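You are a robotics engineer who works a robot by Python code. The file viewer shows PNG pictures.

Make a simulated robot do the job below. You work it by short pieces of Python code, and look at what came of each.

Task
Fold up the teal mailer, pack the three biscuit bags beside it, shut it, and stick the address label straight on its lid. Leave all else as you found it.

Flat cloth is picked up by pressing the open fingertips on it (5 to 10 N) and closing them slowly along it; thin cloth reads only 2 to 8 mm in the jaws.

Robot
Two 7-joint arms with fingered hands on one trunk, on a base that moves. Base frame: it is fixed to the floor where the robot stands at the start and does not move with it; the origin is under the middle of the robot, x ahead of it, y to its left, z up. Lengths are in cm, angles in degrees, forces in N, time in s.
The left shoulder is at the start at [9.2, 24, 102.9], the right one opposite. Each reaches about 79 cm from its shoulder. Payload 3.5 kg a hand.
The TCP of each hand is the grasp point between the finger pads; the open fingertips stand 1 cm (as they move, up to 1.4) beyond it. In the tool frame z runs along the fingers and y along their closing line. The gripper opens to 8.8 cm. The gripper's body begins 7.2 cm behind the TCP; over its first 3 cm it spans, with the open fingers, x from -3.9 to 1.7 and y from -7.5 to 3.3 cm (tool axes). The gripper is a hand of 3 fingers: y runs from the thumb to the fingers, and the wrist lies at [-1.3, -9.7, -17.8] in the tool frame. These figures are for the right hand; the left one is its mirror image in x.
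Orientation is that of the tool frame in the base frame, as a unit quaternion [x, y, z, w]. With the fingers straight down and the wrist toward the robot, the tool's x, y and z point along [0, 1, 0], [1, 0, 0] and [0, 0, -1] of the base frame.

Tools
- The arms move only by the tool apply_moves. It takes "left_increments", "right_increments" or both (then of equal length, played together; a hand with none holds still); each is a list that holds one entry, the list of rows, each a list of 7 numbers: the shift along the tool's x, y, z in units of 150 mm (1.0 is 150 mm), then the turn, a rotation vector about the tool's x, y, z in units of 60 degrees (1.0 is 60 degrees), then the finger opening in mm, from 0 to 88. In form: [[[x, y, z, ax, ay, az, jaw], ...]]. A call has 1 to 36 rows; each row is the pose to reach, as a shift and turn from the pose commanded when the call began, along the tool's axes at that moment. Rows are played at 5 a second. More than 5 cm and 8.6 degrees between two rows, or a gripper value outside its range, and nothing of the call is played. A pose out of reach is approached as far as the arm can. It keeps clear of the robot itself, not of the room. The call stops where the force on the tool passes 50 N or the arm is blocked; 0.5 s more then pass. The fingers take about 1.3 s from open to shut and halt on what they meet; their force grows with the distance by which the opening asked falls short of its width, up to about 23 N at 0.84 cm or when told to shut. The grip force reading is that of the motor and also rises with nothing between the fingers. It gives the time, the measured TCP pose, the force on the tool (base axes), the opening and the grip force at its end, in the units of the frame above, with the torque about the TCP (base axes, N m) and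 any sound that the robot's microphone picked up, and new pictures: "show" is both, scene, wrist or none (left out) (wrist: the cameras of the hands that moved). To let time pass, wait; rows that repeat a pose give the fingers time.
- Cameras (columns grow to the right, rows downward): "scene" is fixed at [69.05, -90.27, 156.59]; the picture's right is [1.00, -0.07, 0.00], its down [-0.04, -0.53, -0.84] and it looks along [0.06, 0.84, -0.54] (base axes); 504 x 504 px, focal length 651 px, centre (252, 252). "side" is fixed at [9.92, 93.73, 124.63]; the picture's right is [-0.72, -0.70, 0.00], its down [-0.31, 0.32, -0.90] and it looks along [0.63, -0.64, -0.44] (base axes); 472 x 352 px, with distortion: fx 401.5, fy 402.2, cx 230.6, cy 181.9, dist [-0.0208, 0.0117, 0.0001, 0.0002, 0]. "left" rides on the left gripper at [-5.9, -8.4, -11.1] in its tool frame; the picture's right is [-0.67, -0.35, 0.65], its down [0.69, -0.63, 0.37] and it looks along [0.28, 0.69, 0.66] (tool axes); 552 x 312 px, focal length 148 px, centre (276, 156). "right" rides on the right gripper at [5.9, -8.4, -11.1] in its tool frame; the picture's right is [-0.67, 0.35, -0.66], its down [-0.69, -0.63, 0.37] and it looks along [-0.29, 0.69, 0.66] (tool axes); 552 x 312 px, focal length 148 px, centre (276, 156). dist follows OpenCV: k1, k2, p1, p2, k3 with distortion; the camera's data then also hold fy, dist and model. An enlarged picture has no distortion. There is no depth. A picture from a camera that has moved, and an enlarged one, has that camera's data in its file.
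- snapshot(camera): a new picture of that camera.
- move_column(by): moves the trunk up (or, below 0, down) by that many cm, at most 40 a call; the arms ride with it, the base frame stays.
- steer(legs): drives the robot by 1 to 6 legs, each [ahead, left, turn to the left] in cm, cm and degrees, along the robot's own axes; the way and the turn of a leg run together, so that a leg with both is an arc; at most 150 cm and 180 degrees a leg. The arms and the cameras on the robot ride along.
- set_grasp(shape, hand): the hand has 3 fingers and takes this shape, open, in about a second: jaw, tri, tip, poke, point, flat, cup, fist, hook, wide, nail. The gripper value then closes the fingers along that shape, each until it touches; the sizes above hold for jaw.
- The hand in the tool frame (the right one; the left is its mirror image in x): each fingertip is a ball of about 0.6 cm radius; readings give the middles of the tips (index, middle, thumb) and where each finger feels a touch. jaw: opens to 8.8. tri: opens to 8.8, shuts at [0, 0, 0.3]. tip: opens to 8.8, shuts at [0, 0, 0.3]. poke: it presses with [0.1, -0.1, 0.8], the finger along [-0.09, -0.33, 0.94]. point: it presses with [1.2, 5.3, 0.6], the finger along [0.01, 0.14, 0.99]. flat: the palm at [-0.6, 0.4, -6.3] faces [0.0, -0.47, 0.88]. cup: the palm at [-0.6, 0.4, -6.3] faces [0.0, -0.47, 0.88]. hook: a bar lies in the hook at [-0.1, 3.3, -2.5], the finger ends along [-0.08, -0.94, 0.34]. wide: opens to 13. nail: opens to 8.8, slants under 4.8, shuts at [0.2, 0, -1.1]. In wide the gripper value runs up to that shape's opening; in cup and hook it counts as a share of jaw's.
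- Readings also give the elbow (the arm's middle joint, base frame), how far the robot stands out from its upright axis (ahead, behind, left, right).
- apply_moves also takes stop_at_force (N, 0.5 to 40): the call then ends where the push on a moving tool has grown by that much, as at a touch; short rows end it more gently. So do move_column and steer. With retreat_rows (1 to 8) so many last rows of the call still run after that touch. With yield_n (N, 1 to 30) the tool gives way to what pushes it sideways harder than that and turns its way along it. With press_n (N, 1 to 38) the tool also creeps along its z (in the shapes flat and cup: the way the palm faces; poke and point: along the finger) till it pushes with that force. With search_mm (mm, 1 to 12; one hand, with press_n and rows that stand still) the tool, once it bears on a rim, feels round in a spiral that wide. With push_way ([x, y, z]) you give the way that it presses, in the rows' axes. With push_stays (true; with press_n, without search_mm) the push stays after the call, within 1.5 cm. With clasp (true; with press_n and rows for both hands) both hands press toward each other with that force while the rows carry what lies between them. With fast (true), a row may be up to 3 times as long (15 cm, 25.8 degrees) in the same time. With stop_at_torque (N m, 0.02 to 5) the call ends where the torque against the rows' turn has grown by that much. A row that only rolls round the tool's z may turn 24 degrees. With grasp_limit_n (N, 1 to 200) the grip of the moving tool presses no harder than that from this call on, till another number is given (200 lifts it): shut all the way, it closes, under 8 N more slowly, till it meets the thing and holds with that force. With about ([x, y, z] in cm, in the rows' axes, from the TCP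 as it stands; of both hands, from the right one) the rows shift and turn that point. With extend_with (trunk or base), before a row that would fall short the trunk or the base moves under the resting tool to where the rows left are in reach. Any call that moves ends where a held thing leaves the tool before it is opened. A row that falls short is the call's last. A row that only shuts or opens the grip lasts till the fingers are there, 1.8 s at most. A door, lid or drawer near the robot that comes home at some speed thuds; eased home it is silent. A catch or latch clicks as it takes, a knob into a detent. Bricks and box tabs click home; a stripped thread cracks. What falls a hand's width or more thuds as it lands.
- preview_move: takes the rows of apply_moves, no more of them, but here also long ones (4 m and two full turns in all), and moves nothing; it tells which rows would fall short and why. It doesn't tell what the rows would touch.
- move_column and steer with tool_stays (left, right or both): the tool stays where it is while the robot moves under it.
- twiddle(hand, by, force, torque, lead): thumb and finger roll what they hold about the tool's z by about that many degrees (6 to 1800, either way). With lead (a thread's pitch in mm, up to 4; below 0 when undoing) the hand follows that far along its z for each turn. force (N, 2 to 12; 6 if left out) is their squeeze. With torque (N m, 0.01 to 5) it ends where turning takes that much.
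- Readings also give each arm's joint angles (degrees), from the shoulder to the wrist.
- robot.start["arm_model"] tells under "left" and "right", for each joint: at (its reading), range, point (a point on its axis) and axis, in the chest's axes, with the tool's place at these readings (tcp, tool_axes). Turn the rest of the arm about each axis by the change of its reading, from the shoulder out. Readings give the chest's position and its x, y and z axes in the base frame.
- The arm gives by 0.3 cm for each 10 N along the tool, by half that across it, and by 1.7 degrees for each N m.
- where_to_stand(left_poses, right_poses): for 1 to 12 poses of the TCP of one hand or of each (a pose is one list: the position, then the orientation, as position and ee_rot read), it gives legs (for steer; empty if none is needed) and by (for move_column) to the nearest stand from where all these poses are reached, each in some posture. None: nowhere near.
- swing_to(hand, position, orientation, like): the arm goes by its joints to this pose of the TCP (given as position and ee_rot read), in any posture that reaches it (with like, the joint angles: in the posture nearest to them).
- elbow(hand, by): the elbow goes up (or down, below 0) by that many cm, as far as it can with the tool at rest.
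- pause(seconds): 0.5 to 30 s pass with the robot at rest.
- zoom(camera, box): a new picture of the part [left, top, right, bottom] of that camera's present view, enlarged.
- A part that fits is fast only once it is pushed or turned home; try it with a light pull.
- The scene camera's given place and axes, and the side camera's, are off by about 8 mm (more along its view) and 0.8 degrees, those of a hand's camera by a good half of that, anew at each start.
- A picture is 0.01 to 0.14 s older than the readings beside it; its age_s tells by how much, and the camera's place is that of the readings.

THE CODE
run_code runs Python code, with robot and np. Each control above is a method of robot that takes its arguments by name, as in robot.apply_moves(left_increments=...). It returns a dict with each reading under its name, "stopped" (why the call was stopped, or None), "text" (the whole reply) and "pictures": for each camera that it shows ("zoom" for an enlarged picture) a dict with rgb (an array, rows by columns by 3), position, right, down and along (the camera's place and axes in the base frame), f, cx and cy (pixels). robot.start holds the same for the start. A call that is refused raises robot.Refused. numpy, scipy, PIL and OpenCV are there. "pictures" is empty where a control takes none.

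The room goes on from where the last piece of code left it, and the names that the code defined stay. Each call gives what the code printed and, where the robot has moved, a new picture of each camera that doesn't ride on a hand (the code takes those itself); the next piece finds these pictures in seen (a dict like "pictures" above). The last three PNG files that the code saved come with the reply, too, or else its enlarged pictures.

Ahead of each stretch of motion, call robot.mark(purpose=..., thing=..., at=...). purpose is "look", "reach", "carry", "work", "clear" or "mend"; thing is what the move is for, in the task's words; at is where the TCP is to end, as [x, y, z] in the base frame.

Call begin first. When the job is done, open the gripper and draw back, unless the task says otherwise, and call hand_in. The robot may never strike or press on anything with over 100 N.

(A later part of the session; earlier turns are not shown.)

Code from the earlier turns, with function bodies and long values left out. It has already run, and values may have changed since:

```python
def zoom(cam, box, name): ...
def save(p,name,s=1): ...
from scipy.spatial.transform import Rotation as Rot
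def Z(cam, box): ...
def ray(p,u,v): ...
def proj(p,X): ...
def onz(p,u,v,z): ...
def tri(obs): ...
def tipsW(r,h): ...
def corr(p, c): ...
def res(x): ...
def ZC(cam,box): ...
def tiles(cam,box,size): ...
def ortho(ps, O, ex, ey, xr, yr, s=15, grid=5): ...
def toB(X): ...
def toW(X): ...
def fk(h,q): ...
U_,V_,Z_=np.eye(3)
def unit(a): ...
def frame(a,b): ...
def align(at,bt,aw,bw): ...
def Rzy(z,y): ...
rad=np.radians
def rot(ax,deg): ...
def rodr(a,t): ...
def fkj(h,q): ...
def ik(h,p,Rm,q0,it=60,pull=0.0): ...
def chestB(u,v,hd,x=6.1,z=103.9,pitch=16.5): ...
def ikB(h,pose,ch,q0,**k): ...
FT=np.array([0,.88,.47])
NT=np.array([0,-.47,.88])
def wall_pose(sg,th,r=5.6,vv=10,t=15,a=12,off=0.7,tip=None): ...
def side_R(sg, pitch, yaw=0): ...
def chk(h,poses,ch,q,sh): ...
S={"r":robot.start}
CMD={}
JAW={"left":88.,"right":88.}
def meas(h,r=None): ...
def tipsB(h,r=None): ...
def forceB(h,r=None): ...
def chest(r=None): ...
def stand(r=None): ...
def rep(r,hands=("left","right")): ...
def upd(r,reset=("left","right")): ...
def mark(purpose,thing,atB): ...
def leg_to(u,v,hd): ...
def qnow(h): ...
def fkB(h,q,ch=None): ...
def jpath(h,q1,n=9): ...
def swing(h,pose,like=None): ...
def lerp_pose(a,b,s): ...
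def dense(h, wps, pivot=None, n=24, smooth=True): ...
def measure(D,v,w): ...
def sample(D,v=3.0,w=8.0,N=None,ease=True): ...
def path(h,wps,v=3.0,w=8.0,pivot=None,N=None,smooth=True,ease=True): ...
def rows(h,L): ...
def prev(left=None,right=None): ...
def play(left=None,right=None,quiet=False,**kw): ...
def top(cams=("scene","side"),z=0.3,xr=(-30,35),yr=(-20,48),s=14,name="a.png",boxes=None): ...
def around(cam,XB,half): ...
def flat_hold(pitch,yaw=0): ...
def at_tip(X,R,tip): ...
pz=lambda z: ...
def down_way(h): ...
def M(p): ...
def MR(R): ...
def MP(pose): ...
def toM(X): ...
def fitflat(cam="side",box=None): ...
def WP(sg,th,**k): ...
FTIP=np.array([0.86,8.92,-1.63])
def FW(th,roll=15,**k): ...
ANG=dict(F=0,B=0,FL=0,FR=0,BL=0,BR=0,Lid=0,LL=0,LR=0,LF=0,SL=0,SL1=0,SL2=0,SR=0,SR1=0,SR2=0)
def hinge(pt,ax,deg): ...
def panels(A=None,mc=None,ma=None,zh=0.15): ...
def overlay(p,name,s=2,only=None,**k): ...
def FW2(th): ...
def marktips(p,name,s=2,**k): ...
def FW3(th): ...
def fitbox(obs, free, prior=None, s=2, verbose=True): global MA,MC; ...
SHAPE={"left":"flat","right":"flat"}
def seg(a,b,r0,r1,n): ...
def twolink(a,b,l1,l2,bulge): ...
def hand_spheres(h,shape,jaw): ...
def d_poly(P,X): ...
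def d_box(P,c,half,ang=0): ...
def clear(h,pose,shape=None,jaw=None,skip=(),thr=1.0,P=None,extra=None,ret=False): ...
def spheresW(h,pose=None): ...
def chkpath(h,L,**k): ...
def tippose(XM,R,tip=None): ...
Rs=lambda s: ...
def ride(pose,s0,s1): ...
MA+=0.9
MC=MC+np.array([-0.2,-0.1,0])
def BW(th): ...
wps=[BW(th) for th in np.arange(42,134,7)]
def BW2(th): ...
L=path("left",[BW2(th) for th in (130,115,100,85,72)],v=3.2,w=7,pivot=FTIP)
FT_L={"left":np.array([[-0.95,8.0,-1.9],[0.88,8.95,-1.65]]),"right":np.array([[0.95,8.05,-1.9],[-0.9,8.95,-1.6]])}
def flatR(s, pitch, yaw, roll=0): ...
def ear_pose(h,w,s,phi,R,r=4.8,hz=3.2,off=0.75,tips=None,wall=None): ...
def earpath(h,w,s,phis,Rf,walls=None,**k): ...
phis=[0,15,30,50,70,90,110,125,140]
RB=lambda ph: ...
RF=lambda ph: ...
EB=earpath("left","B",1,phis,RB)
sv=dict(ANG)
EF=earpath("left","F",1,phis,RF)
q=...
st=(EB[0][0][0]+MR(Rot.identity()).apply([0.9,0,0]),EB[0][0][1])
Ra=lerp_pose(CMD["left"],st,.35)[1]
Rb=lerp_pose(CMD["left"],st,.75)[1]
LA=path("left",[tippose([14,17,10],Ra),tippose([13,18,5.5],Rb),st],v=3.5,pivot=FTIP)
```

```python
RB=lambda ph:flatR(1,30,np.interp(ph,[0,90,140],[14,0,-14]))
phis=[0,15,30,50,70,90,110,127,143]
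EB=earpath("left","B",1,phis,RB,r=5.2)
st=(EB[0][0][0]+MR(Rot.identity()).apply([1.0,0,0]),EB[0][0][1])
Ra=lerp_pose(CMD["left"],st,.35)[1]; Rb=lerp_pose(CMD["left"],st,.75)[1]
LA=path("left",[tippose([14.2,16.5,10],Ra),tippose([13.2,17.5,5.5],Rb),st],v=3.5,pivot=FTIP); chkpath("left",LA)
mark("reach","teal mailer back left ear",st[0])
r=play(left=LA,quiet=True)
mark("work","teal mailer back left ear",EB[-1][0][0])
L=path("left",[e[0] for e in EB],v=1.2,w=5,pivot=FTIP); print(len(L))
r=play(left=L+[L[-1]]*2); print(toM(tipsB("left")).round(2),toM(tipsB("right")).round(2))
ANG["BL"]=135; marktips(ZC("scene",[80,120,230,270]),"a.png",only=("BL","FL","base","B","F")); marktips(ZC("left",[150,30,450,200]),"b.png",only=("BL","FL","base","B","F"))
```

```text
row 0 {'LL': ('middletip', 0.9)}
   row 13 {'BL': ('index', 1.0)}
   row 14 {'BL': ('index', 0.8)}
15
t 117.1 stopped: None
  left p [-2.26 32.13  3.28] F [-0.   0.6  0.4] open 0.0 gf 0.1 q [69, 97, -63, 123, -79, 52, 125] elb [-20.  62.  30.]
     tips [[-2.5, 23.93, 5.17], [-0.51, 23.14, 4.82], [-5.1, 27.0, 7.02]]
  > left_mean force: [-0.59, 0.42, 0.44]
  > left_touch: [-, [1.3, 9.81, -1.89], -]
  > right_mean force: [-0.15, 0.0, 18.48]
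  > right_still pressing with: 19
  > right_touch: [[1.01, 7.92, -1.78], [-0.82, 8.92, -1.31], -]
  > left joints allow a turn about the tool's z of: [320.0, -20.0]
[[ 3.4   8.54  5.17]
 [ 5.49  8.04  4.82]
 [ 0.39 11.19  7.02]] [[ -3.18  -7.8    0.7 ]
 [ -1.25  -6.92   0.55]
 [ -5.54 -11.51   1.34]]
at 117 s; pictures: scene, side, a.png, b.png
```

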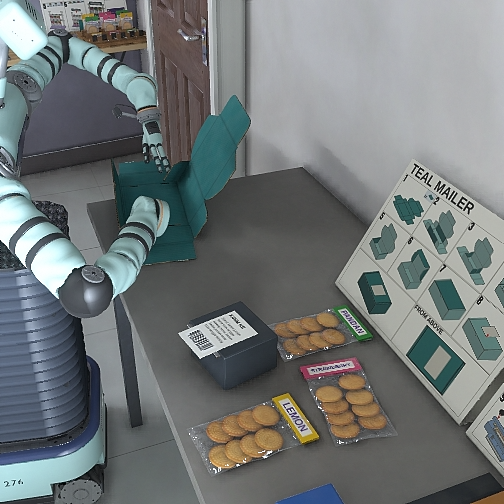

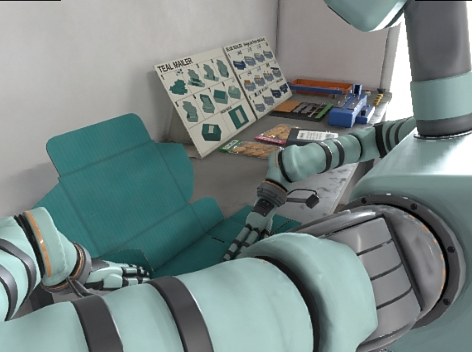

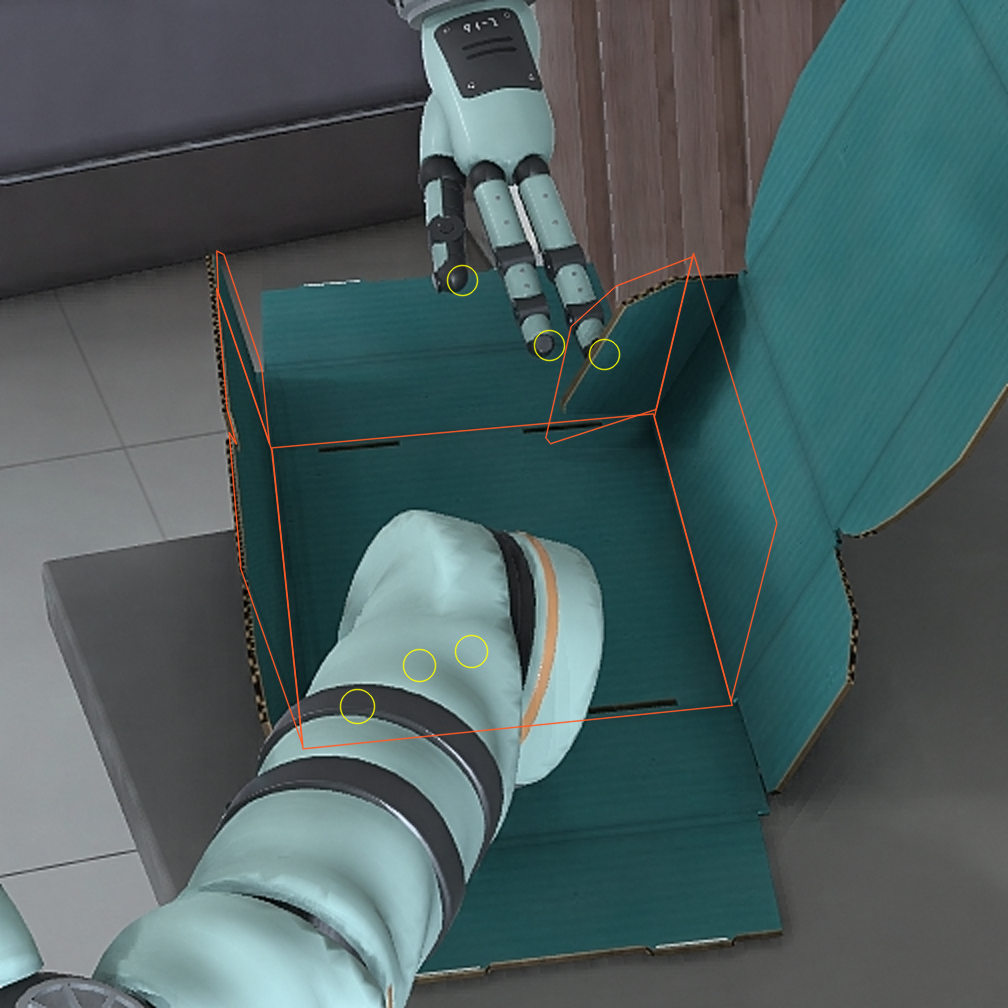

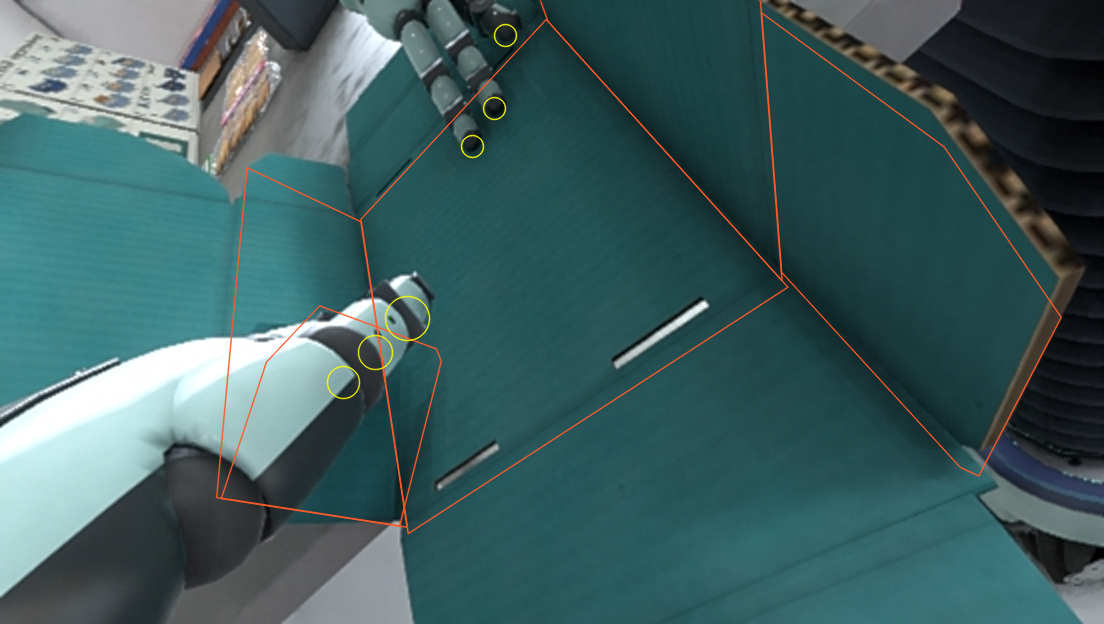

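```python
a=ZC("scene",[80,120,230,270])
obs=[(a,838,535,"B",14.85,-11.5),(a,743,273,"B",14.85,11.5),(a,563,410,"BL",8.1,18.9),(a,622,308,"BL",14.35,16.5),(a,359,447,"base",-4.05,11.4),(a,563,428,"base",4.05,11.4),(a,781,932,"IR",7.1,-27.1),(a,262,290,"IL",-7.1,27.1),(a,210,255,"FL",-13.1,18.9)]
sv=dict(ANG); MC[2]=0.14
fitbox(obs,["u","v","a","B","BL","F"]); MC[2]=0
```

```text
{'u': np.float64(-7.24), 'v': np.float64(15.26), 'a': np.float64(-7.8), 'B': np.float64(62.0), 'BL': np.float64(132.47), 'F': np.float64(75.97)} res cm [0.55 0.52 0.62 1.62 0.08 0.1  0.26 0.24 0.29]
at 117 s; pictures: 258_zoom.png
```

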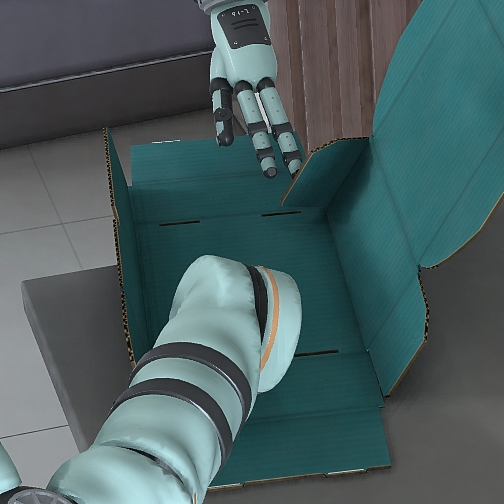

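```python
obs[3]=(a,624,306,"BL",13.1,18.9)
MC[2]=0.14; fitbox(obs,["u","v","a","B","BL","F"]); overlay(a,"a.png"); MC[2]=0
print(toM(tipsB("left")).round(2))
```

```text
{'u': np.float64(-7.22), 'v': np.float64(15.66), 'a': np.float64(-7.9), 'B': np.float64(56.79), 'BL': np.float64(135.55), 'F': np.float64(75.59)} res cm [0.14 0.03 0.06 0.07 0.11 0.11 0.04 0.07 0.12]
[[ 3.54  8.84  5.17]
 [ 5.62  8.32  4.82]
 [ 0.54 11.52  7.02]]
at 117 s; pictures: a.png
```

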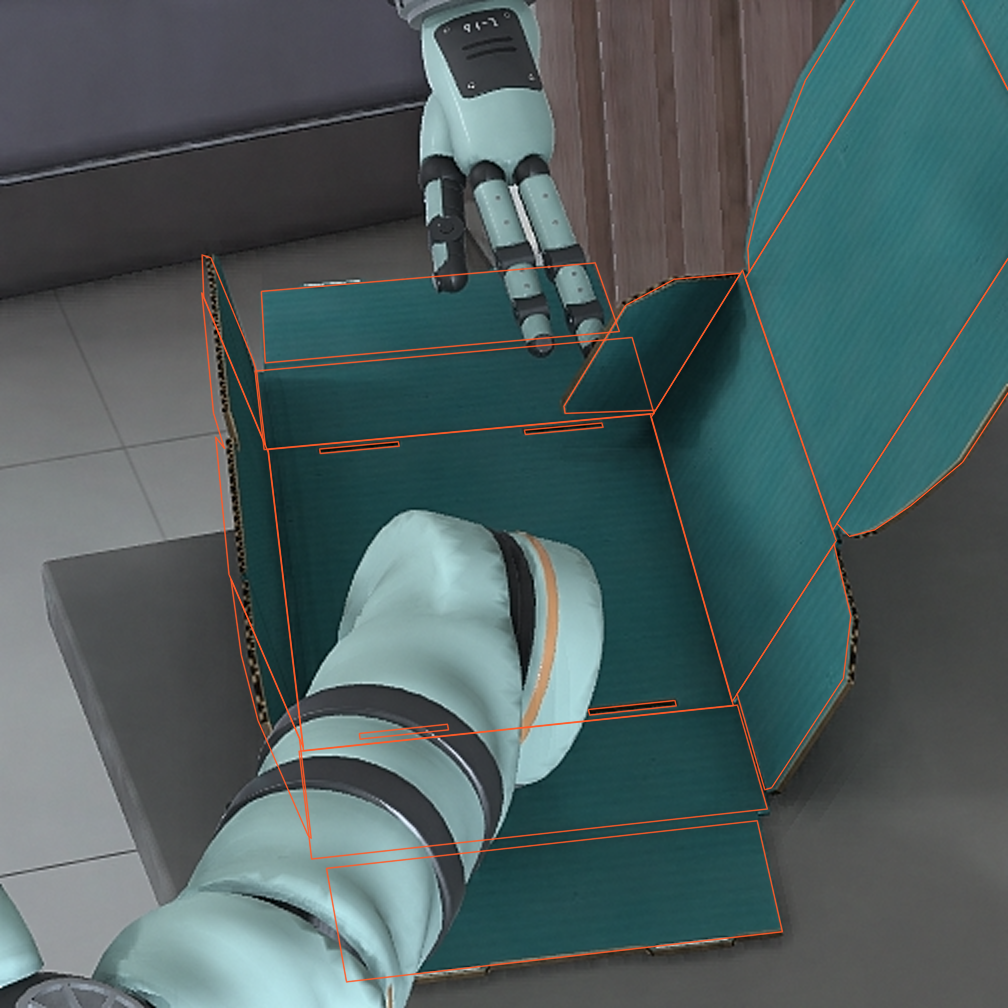

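```python
ANG.update(B=72,BL=77,F=79)
RF=lambda ph:flatR(1,27,np.interp(ph,[0,90,140],[-12,-3,8]))
EF=earpath("left","F",1,phis,RF,r=5.2,hz=3.0)
st=(EF[0][0][0]+MR(Rot.identity()).apply([-1.0,0,0]),EF[0][0][1]); print(toM(st[0]+st[1].apply(FTIP)))
Rm_=flatR(1,28,-13)
LA=path("left",[tippose([4.2,12.5,4.5],Rm_),tippose([2.2,17,4.2],Rm_),tippose([-4,21.2,3.6],Rm_),tippose([-9.6,20.2,3.0],st[1]),st],v=3.2,pivot=FTIP); chkpath("left",LA); prev(left=LA)
mark("reach","teal mailer front left ear",st[0])
r=play(left=LA)
marktips(ZC("scene",[80,120,230,270]),"a.png")
```

```text
[-9.8764768  16.6481481   2.63338401]
   row 0 {'BL': ('middle', -0.9)}
   row 1 {'BL': ('middletip', -0.7)}
   row 7 {'FL': ('middletip', 0.8)}
   row 8 {'FL': ('middle', 0.9)}
   row 9 {'FL': ('middle', 0.8)}
every row is in reach
left fingertips at the last pose, as now bent (base frame): [[39.4, 72.8, 81.1], [41.5, 72.5, 80.9], [36.0, 75.2, 82.9]]
t 119.6 stopped: None
  left p [-16.36  42.39   0.91] F [0.1 0.5 0.1] open 0.0 gf 0.1 q [54, 128, -80, 140, -38, 33, 73] elb [-33.  62.  40.]
     tips [[-16.8, 34.29, 3.16], [-14.8, 33.72, 2.37], [-19.33, 37.49, 4.86]]
  > right_still pressing with: 19
  > right_touch: [[1.02, 8.04, -1.84], [-0.85, 8.96, -1.36], -]
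  > left joints allow a turn about the tool's z of: [150.0, -10.0]
at 120 s; pictures: scene, side, a.png
```

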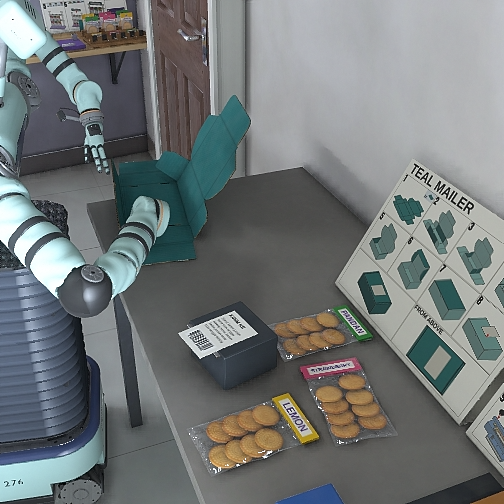

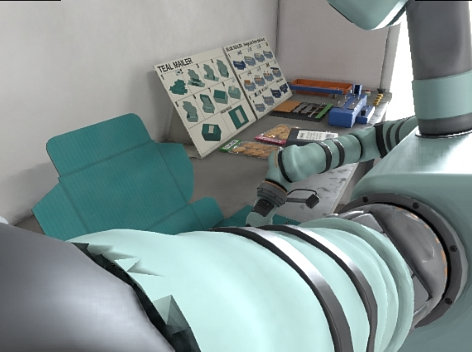

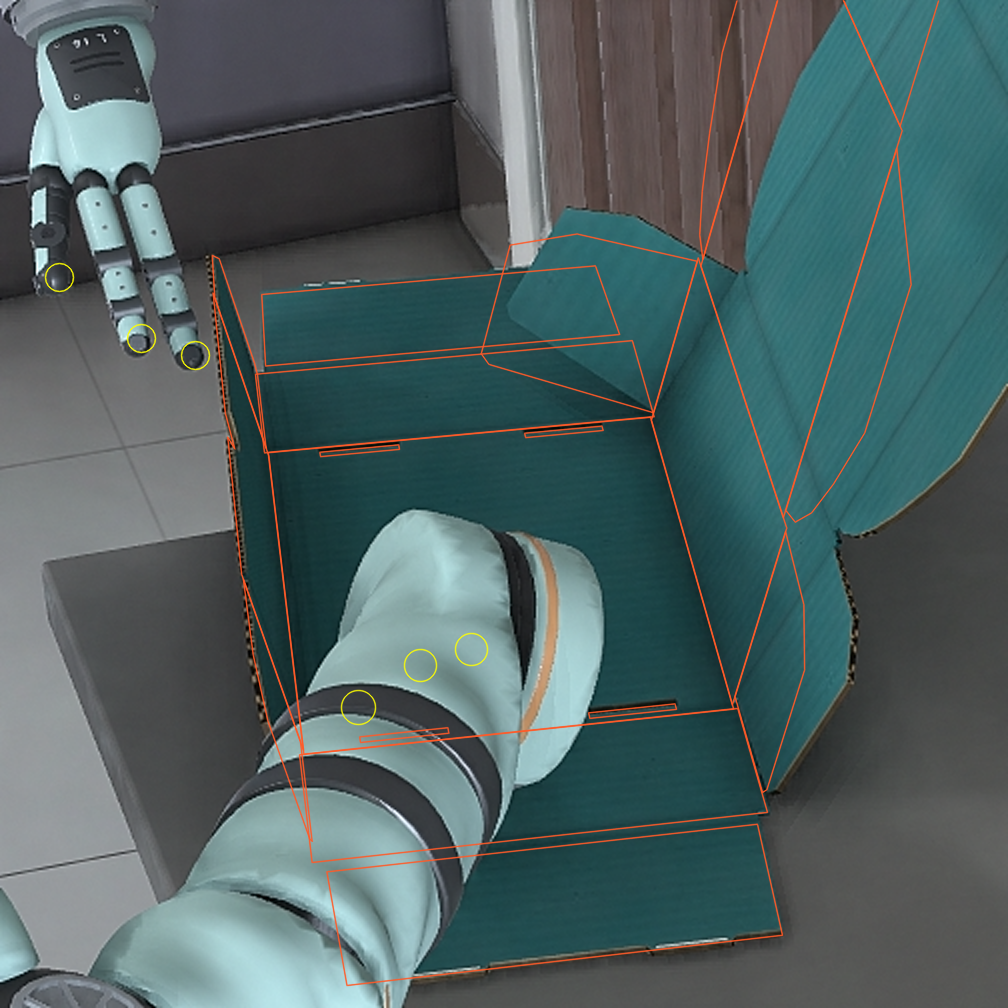

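```python
a=ZC("scene",[80,120,230,270]); MC[2]=0.14
fitbox([(a,838,535,"B",14.85,-11.5),(a,743,273,"B",14.85,11.5),(a,567,208,"BL",13.1,18.9),(a,509,309,"BL",8.3,18.9),(a,640,215,"BL",14.35,16.5)],["B","BL"]); MC[2]=0
def earpath(h,w,s,phis,Rf,**k):
    out=[]
    for ph in phis:
        wl=ANG[w]+np.interp(ph,[0,15,60,95,140],[0,9,8,0,-6])
        out.append(ear_pose(h,w,s,ph,Rf(ph),wall=wl,**k))
    return out
phis=[0,15,30,50,70,90,110,127,143]
EF=earpath("left","F",1,phis,RF,r=5.3,hz=2.8)
for ps,A in EF: print(A["FL"],clear("left",ps,P=panels(A),thr=1.3),toM(ps[0]+ps[1].apply(FT_L["left"])).round(1).tolist())
mark("work","teal mailer front left ear",EF[-1][0][0])
L=path("left",[e[0] for e in EF],v=1.2,w=5,pivot=FTIP); print(len(L))
r=play(left=L+[L[-1]]*2); print(toM(tipsB("left")).round(2),toM(tipsB("right")).round(2))
ANG["FL"]=135; a=ZC("scene",[80,120,230,270]); marktips(a,"a.png",only=("BL","FL","base","B","F"))
```

```text
{'B': np.float64(55.84), 'BL': np.float64(72.55)} res cm [0.16 0.11 0.02 0.18 0.19]
0 {'FL': ('middle', -0.2)} [[-10.8, 17.3, 2.7], [-8.8, 16.7, 2.5]]
15 {'FL': ('middletip', -0.0)} [[-9.0, 17.6, 3.1], [-7.1, 17.0, 2.8]]
30 {'FL': ('middletip', -0.0)} [[-7.6, 17.5, 3.1], [-5.6, 16.8, 2.9]]
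50 {'FL': ('middletip', -0.0)} [[-5.7, 16.7, 3.2], [-3.8, 16.0, 3.0]]
70 {'FL': ('middletip', -0.0)} [[-4.3, 15.3, 3.5], [-2.4, 14.5, 3.2]]
90 {'FL': ('middletip', -0.0)} [[-3.8, 13.3, 3.9], [-1.9, 12.4, 3.7]]
110 {'FL': ('middletip', -0.0)} [[-4.0, 11.3, 4.2], [-2.2, 10.3, 4.0]]
127 {'FL': ('indextip', -0.1)} [[-4.7, 9.7, 4.2], [-2.9, 8.6, 4.0]]
143 {'F': ('thumbtip', 1.3), 'FL': ('indextip', -0.1)} [[-5.4, 8.7, 4.1], [-3.8, 7.5, 3.9]]
15
t 123.5 stopped: None
  left p [-8.37 32.44  2.21] F [ 0.2  0.8 -0.3] open 0.0 gf 0.0 q [61, 98, -59, 128, -71, 58, 97] elb [-21.  63.  29.]
     tips [[-11.53, 25.02, 4.44], [-9.97, 23.66, 4.15], [-12.84, 28.9, 6.19]]
  > left_mean force: [0.55, 0.79, -0.03]
  > left_touch: [[-1.31, 8.76, -2.0], -, -]
  > right_mean force: [-0.16, 0.57, 18.63]
  > right_still pressing with: 19
  > right_touch: [[0.97, 8.04, -1.8], [-0.93, 8.94, -1.32], -]
  > left joints allow a turn about the tool's z of: [190.0, -30.0]
[[-5.56  8.67  4.44]
 [-3.82  7.54  4.15]
 [-7.39 12.34  6.19]] [[ -3.16  -7.45   0.68]
 [ -1.22  -6.54   0.63]
 [ -5.55 -11.13   1.32]]
at 123 s; pictures: scene, side, a.png
```

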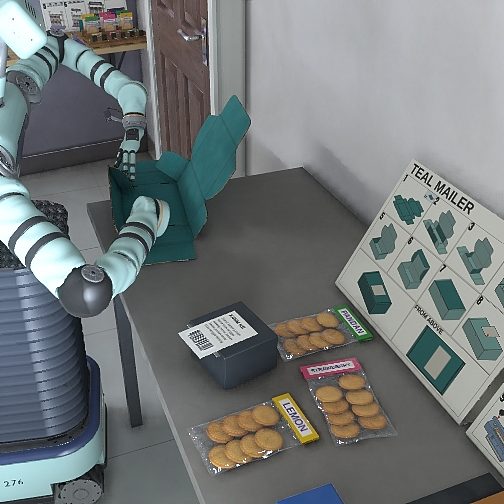

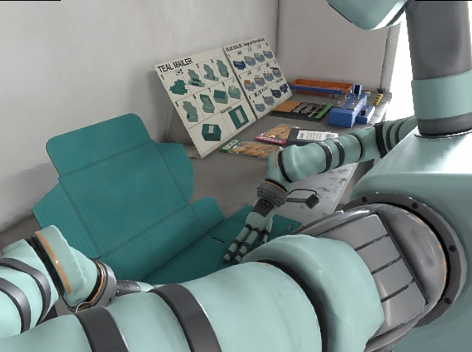

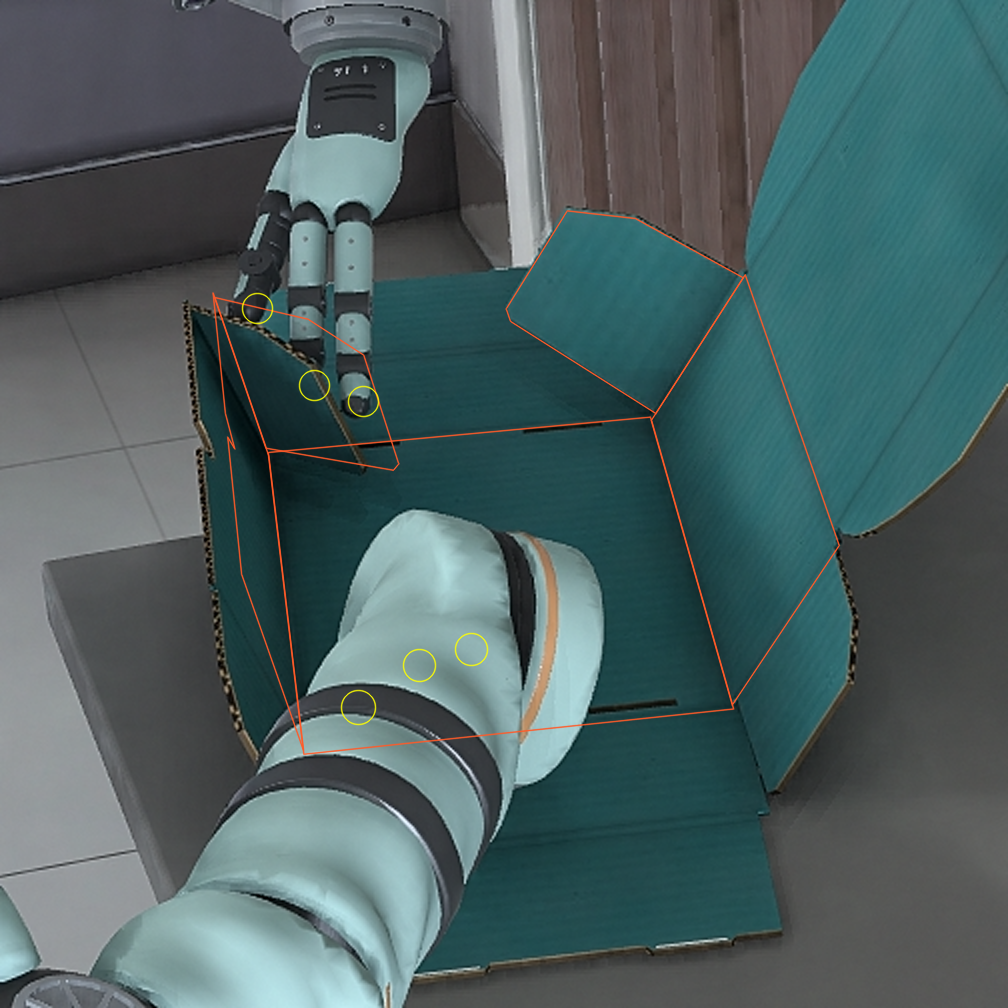

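```python
ANG.update(FL=76,F=78)
def jtips(h,j):
    w=j/20; T=np.array([(0.5,0.55+w,0.22),(-0.9,0.62+w,0.3),(0,-0.68-w,0.3-w*.05)])
    if h=="left": T[:,0]*=-1
    return T
def sideR(s,pitch,yaw=0): return MR(side_R(s,pitch,yaw))   # yaw>0: wrist toward the robot
def flapA(s,h0,b1,b2=0):
    n="L" if s>0 else "R"; A=dict(ANG); A["S"+n]=h0; A["S"+n+"1"]=b1; A["S"+n+"2"]=b2
    if h0>60:
        for w in "FB": A[w+n]=max(A[w+n],np.interp(h0,[60,90],[A[w+n],90]))
    return A
def flap_pose(h,s,A,rho,R,j,u0=-1.2,off=0.77):
    T=panels(A)["IL" if s>0 else "IR"][0]; C=(T@[u0,s*(20+rho),0.15,1])[:3]; no=-T[:3,2]
    tp=R.apply(jtips(h,j)[:2]); m=tp.mean(0)
    return (C+no*off-m+no*((m-tp)@no).max(),R,j)
keyA=[(0,-12,28),(15,-10,27),(30,-6,25),(45,0,22),(60,6,18),(75,13,14),(90,20,10)]
PA=[(flap_pose("left",1,flapA(1,h0,0),5.7,sideR(1,pi,ya),80.),flapA(1,h0,0)) for h0,pi,ya in keyA]
PA+=[(flap_pose("left",1,flapA(1,92,b),5.8,sideR(1,pi,ya),80.),flapA(1,92,b)) for b,pi,ya in [(15,26,8),(32,34,6)]]
q=qnow("left")
for ps,A in PA:
    for _ in range(3): q,e,J=ikB("left",ps[:2],chest(),q,pull=.3)
    print(A["SL"],A["SL1"],q.round(0),round(e,2),clear("left",ps,"jaw",P=panels(A)),toM(ps[0]+ps[1].apply(jtips("left",80))).round(1).tolist())
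p0_,R0_,_=PA[0][0]; pre=(p0_+MR(Rot.identity()).apply([-1,5.5,-1.2]),R0_,88.)
Rm_=lerp_pose(CMD["left"],pre,.25)[1]
LA=path("left",[tippose([-3,12.5,4],flatR(1,26,0)),tippose([-3,21,4.5],flatR(1,16,-10)),tippose([-3,30.5,3.5],flatR(1,0,-20)),pre[:2]],v=3.8,pivot=FTIP); chkpath("left",LA); print(len(LA)); prev(left=LA)
print(toM(pre[0]+pre[1].apply(FTIP)),clear("left",pre,"jaw",thr=2),clear("left",pre,"flat",thr=2))
```

```text
0 0 [ 14.  41. -18.  57. -39. 134.  -1.] 0.0 {'IL': ('middle', -0.1)} [[-1.8, 25.4, -0.7], [-0.6, 26.0, -0.6], [-0.5, 24.0, -9.8]]
15 0 [  8.  42.  -9.  70. -34. 119.  13.] 0.0 {'IL': ('indextip', -0.0)} [[-1.8, 25.2, 2.9], [-0.6, 25.7, 3.0], [-0.7, 24.1, -6.2]]
30 0 [  4.  45.  -5.  81. -29. 107.  22.] 0.0 {'IL': ('indextip', -0.0)} [[-1.8, 24.0, 6.2], [-0.6, 24.6, 6.3], [-1.0, 23.5, -3.0]]
45 0 [  1.  51.  -4.  92. -25.  96.  29.] 0.0 {'IL': ('indextip', -0.0)} [[-1.9, 22.1, 9.2], [-0.5, 22.6, 9.2], [-1.4, 22.4, -0.1]]
60 0 [ -0.  57.  -4. 100. -22.  87.  35.] 0.0 {'IL': ('indextip', -0.0)} [[-1.9, 19.5, 11.5], [-0.5, 19.8, 11.6], [-1.7, 20.6, 2.4]]
75 0 [  1.  65.  -6. 106. -18.  78.  39.] 0.0 {'IL': ('indextip', -0.0)} [[-1.9, 16.3, 13.1], [-0.5, 16.5, 13.2], [-1.9, 18.5, 4.2]]
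90 0 [  5.  73. -11. 112. -15.  70.  42.] 0.0 {'IL': ('indextip', -0.0)} [[-1.9, 12.8, 13.8], [-0.5, 12.9, 13.9], [-2.0, 16.1, 5.2]]
92 15 [ 10.  79. -16. 115. -12.  64.  44.] 0.0 {'IL': ('indextip', -0.0)} [[-1.9, 10.6, 13.9], [-0.5, 10.7, 13.9], [-2.0, 14.8, 5.6]]
92 32 [ 16.  85. -21. 118. -12.  58.  49.] 0.0 {'IL': ('indextip', -0.0)} [[-1.9, 8.7, 13.3], [-0.5, 8.8, 13.3], [-2.0, 14.0, 5.7]]
   row 0 {'FL': ('middle', -0.9)}
   row 1 {'FL': ('middletip', -0.7)}
17
every row is in reach
left fingertips at the last pose, as now bent (base frame): [[44.1, 90.0, 79.2], [45.6, 90.9, 80.0], [41.5, 89.4, 75.5]]
[-2.90829958 33.93795371  1.98476512] {} {}
at 123 s; pictures: scene, side
```

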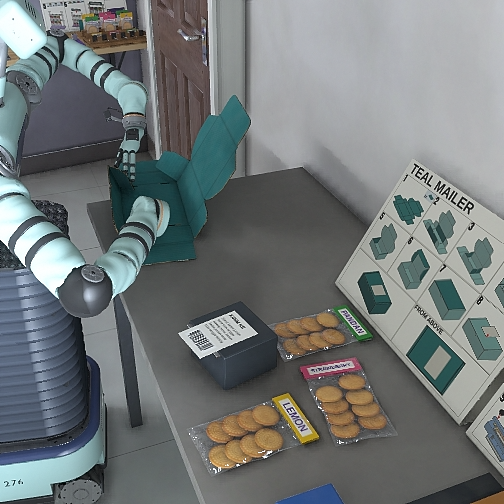

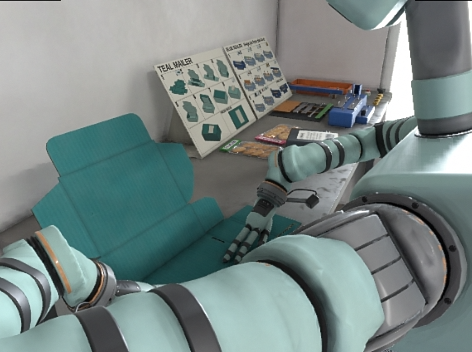

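```python
keyA=[(0,-3,33),(15,-3,31),(30,0,27),(45,4,22),(60,9,18),(75,14,14),(90,20,10)]
PA=[flap_pose("left",1,flapA(1,h0,0),5.7,sideR(1,pi,ya),80.) for h0,pi,ya in keyA]
p0_,R0_,_=PA[0]; pre=(p0_+MR(Rot.identity()).apply([-1,4.2,-1.3]),R0_,88.)
LA=path("left",[tippose([-3,12.5,4],flatR(1,26,0)),tippose([-3,21,5.5],flatR(1,16,-10)),tippose([-3,29.5,5],flatR(1,-5,-22)),pre[:2]],v=3.8,pivot=FTIP); chkpath("left",LA[2:]); print(clear("left",pre,"jaw",thr=2))
mark("reach","teal mailer left side wall",p0_)
r=play(left=LA,quiet=True)
r=robot.set_grasp(shape="jaw",hand="left"); S["r"]=r; SHAPE["left"]="jaw"; JAW["left"]=88.
a=ZC("scene",[80,120,230,270]); overlay(a,"a.png",only=("BL","FL","base","B","F"))
mark("work","teal mailer left side wall",PA[-1][0])
L=path("left",[(p0_+MR(Rot.identity()).apply([0,.6,-1.1]),R0_,82.)]+PA,v=2.2,w=5,pivot=jtips("left",80)[0]); print(len(L))
r=play(left=L+[L[-1]]*2); print(toM(tipsB("left")).round(2),toM(tipsB("right")).round(2))
ANG.update(SL=85,SL1=5,FL=88,BL=88); b=ZC("scene",[80,100,240,260]); marktips(b,"b.png",only=("BL","FL","base","B","F","SL","IL"))
save(ZC("right",[130,0,430,170]),"c.png",2)
```

```text
{}
13
t 131.7 stopped: None
  left p [-6.86 30.6   9.82] F [-0.7  0.9  0.6] open 7.92 gf 0.1 q [57, 98, -83, 116, 12, 85, 4] elb [-22.  64.  28.]
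     tips [[-7.26, 28.7, 13.79], [-5.91, 28.83, 14.08], [-6.9, 31.95, 5.42]]
  > left_mean force: [-0.23, 0.6, 0.36]
  > left_touch: [[-0.86, 4.88, 0.8], -, -]
  > right_mean force: [-0.19, -0.17, 18.88]
  > right_still pressing with: 19
  > right_touch: [[0.98, 8.0, -1.8], [-0.92, 8.86, -1.3], -]
  > left joints allow a turn about the tool's z of: [200.0, -80.0]
[[-1.83 12.91 13.79]
 [-0.52 13.22 14.08]
 [-1.93 16.18  5.42]] [[ -3.18  -7.45   0.61]
 [ -1.27  -6.52   0.54]
 [ -5.56 -11.13   1.33]]
at 132 s; pictures: scene, side, a.png, b.png, c.png
```

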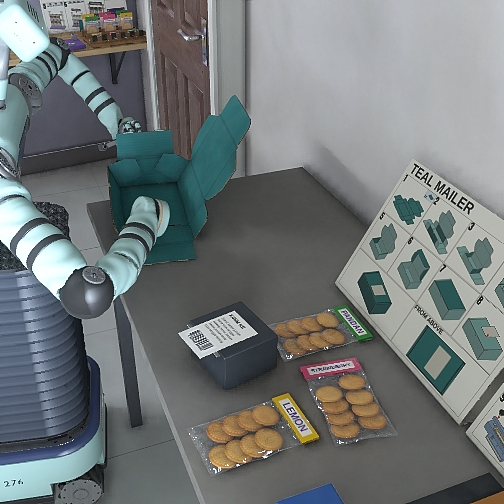

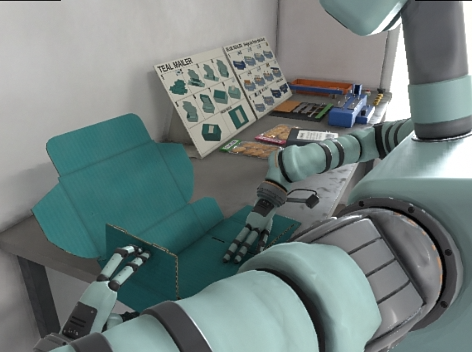

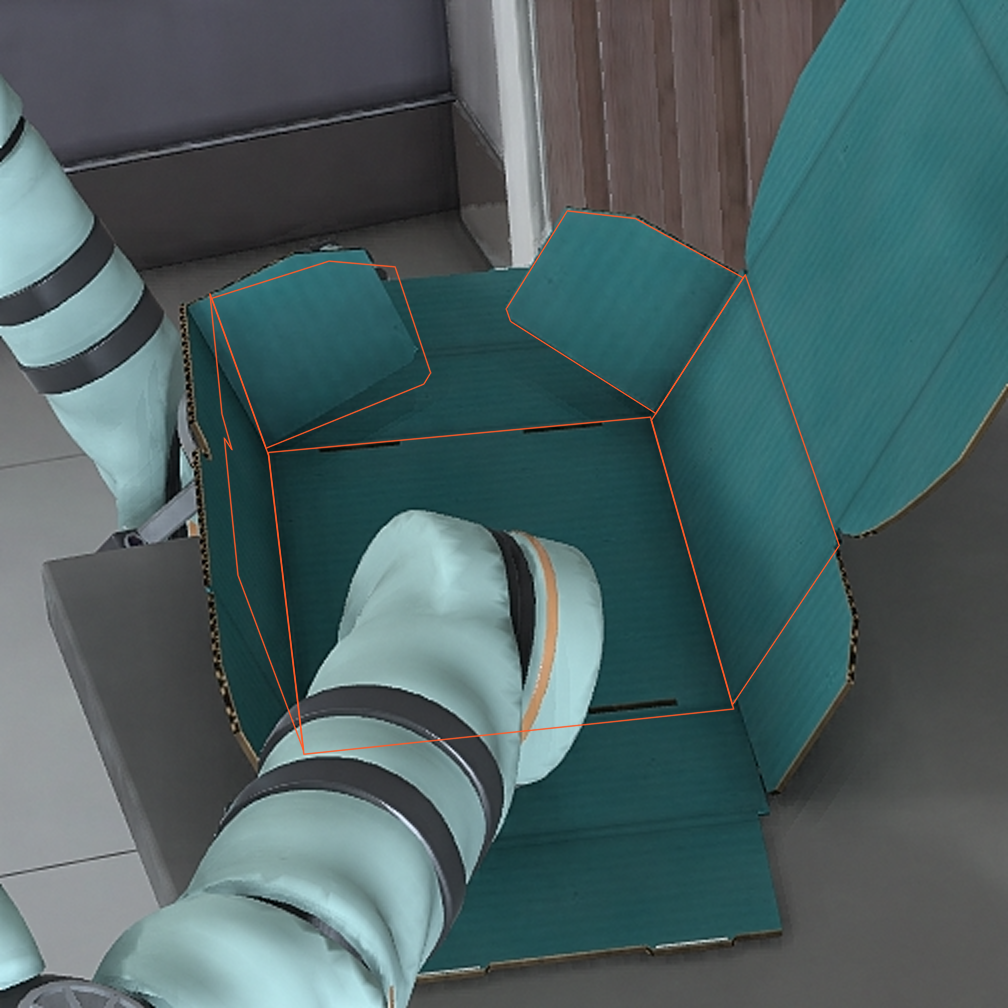

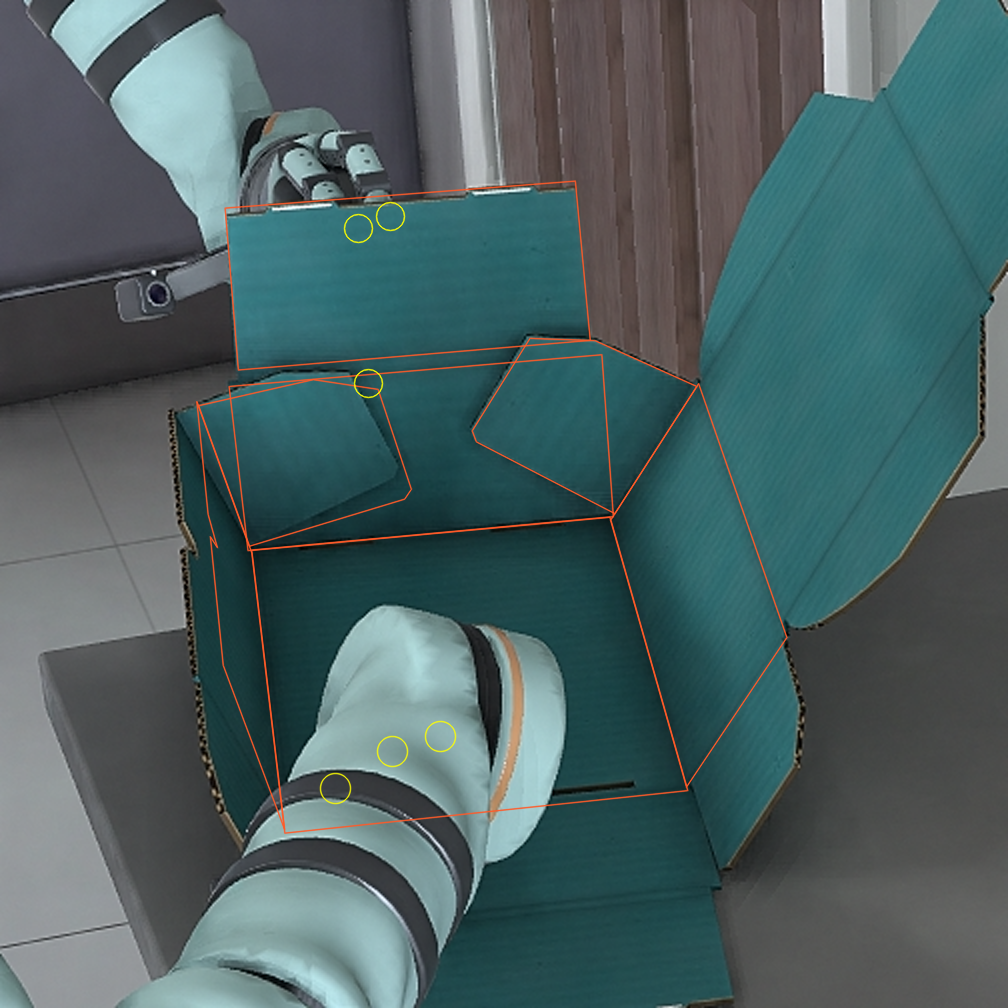

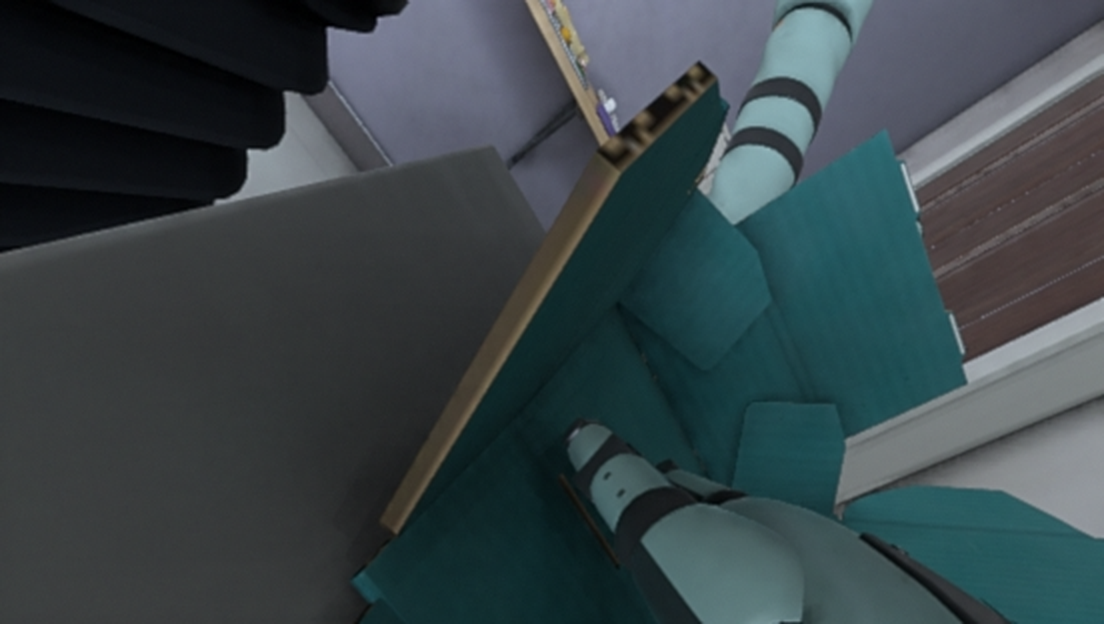

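```python
ANG.update(F=68)
ps=flap_pose("left",1,flapA(1,92,17),5.8,sideR(1,26,8),80.)
mark("work","teal mailer left inner wall",ps[0])
L=path("left",[ps],v=0.8,w=3,ease=False)
r=play(left=L+[L[-1]]*3); print(toM(tipsB("left")).round(2))
ANG.update(SL=95,SL1=8,FL=100,BL=98); b=ZC("scene",[80,100,240,260]); marktips(b,"b.png",only=("BL","FL","base","B","F","SL","IL"))
a=ZC("side",[60,190,240,325]); marktips(a,"a.png",only=("BL","FL","base","B","F","SL","IL"))
c=ZC("right",[230,0,450,124]); marktips(c,"c.png",only=("BL","FL","SL","IL"))
```

```text
t 133.4 stopped: None
  left p [-7.2  28.33  9.96] F [0.1 0.8 0.3] open 8.03 gf 0.0 q [61, 99, -83, 119, 13, 74, 11] elb [-22.  63.  28.]
     tips [[-7.67, 26.04, 13.72], [-6.33, 26.1, 14.01], [-7.19, 30.13, 5.72]]
  > left_mean force: [-0.08, 1.38, -0.4]
  > left_touch: [[-0.55, 4.46, 1.0], -, -]
  > right_mean force: [0.13, 0.0, 18.74]
  > right_still pressing with: 19
  > right_touch: [[0.99, 7.91, -1.8], [-0.79, 8.89, -1.33], -]
  > left joints allow a turn about the tool's z of: [190.0, -70.0]
[[-1.88 10.22 13.72]
 [-0.55 10.46 14.01]
 [-1.96 14.34  5.72]]
at 133 s; pictures: scene, side, b.png, a.png, c.png
```

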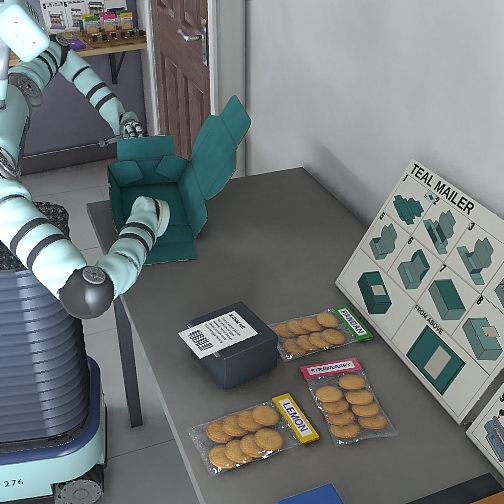

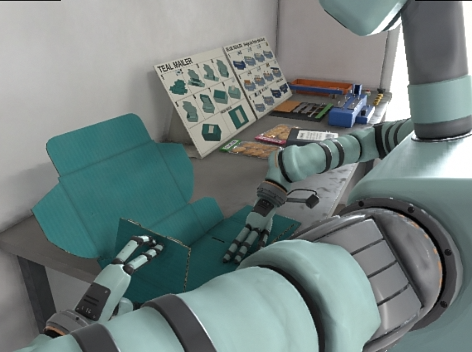

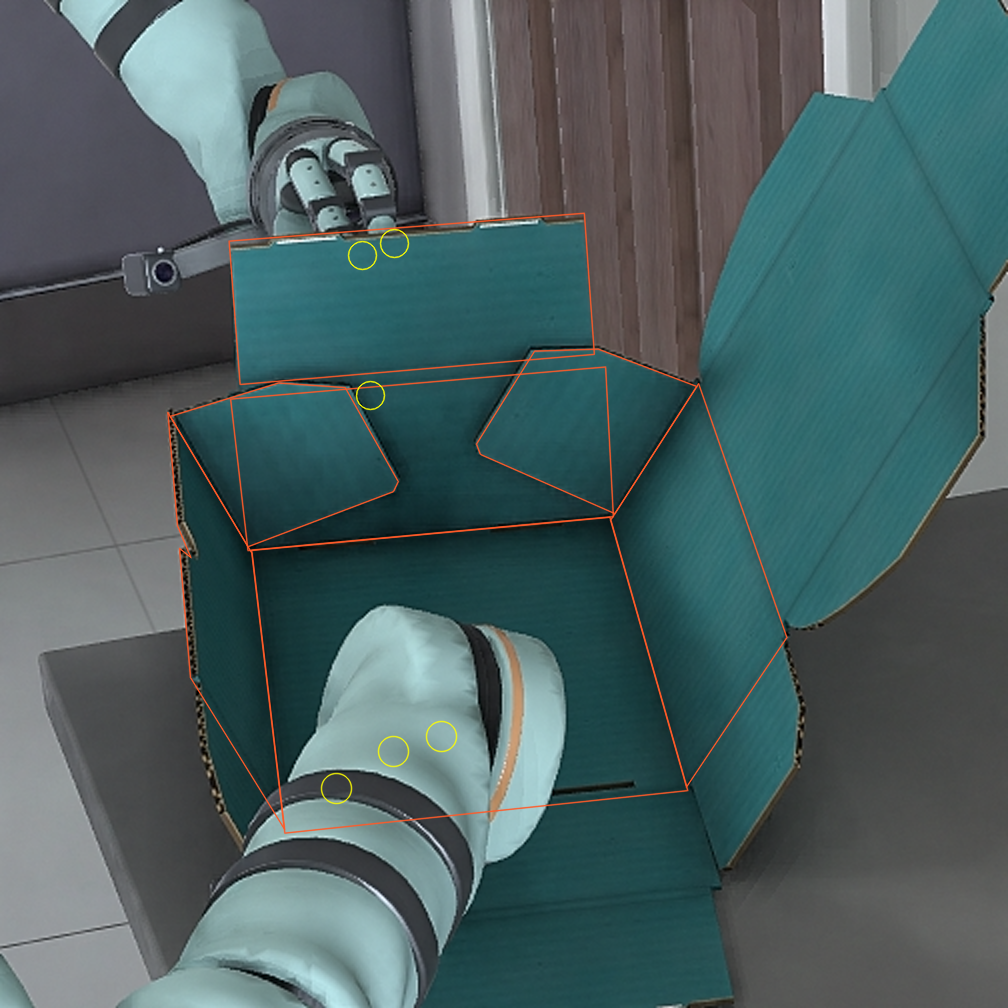

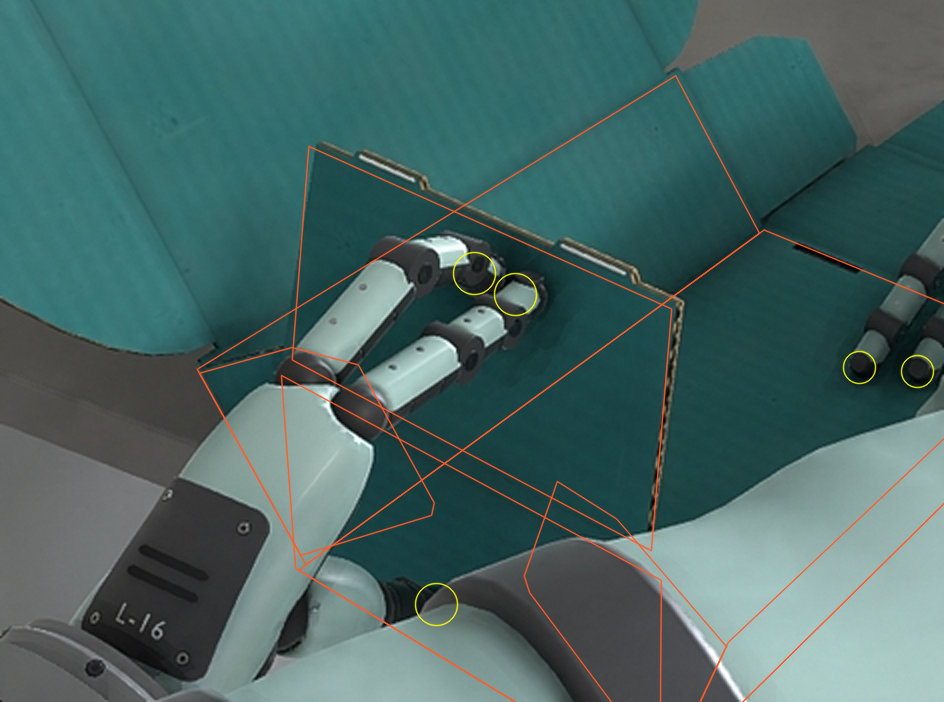

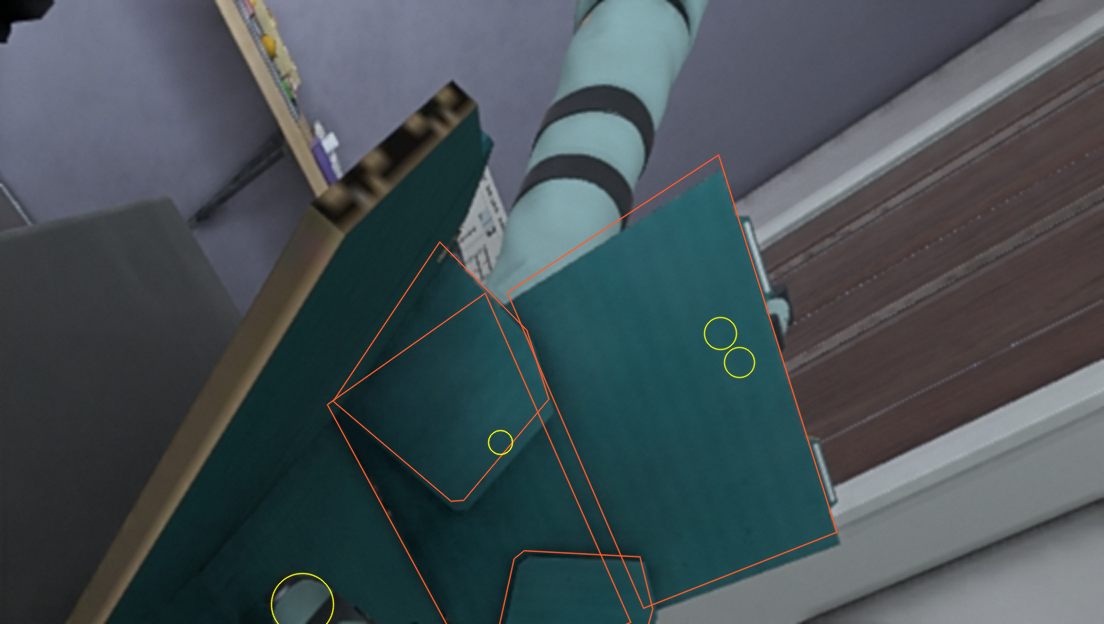

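```python
ps=flap_pose("left",1,flapA(1,96,33),5.6,sideR(1,36,6),80.)
print(clear("left",ps,P=panels(flapA(1,96,33))))
L=path("left",[ps],v=0.8,w=3,ease=False)
r=play(left=L+[L[-1]]*3); print(toM(tipsB("left")).round(2))
ANG.update(SL=100,SL1=22,FL=110,BL=105); b=ZC("scene",[80,100,240,260]); marktips(b,"b.png",only=("BL","FL","base","B","F","SL","IL"))
a=ZC("side",[60,190,240,325]); marktips(a,"a.png",only=("BL","FL","base","B","F","SL","IL"))
c=ZC("right",[230,0,450,124]); marktips(c,"c.png",only=("BL","FL","SL","IL"))
```

```text
{'IL': ('indextip', -0.0)}
t 135.3 stopped: None
  left p [-7.57 26.63  9.29] F [0.9 0.2 1. ] open 8.07 gf 0.1 q [66, 100, -82, 123, 11, 61, 24] elb [-22.  63.  29.]
     tips [[-8.18, 23.63, 12.85], [-6.66, 23.62, 12.77], [-7.47, 29.14, 5.43]]
  > left_mean force: [0.08, 1.45, 1.88]
  > left_touch: [-, [0.58, 4.93, 1.04], -]
  > right_mean force: [-0.1, -0.26, 18.71]
  > right_still pressing with: 19
  > right_touch: [[0.96, 7.98, -1.77], [-0.75, 8.77, -1.25], -]
  > left joints allow a turn about the tool's z of: [190.0, -60.0]
[[-2.04  7.76 12.85]
 [-0.54  7.96 12.77]
 [-2.11 13.32  5.43]]
at 135 s; pictures: scene, side, b.png, a.png, c.png
```

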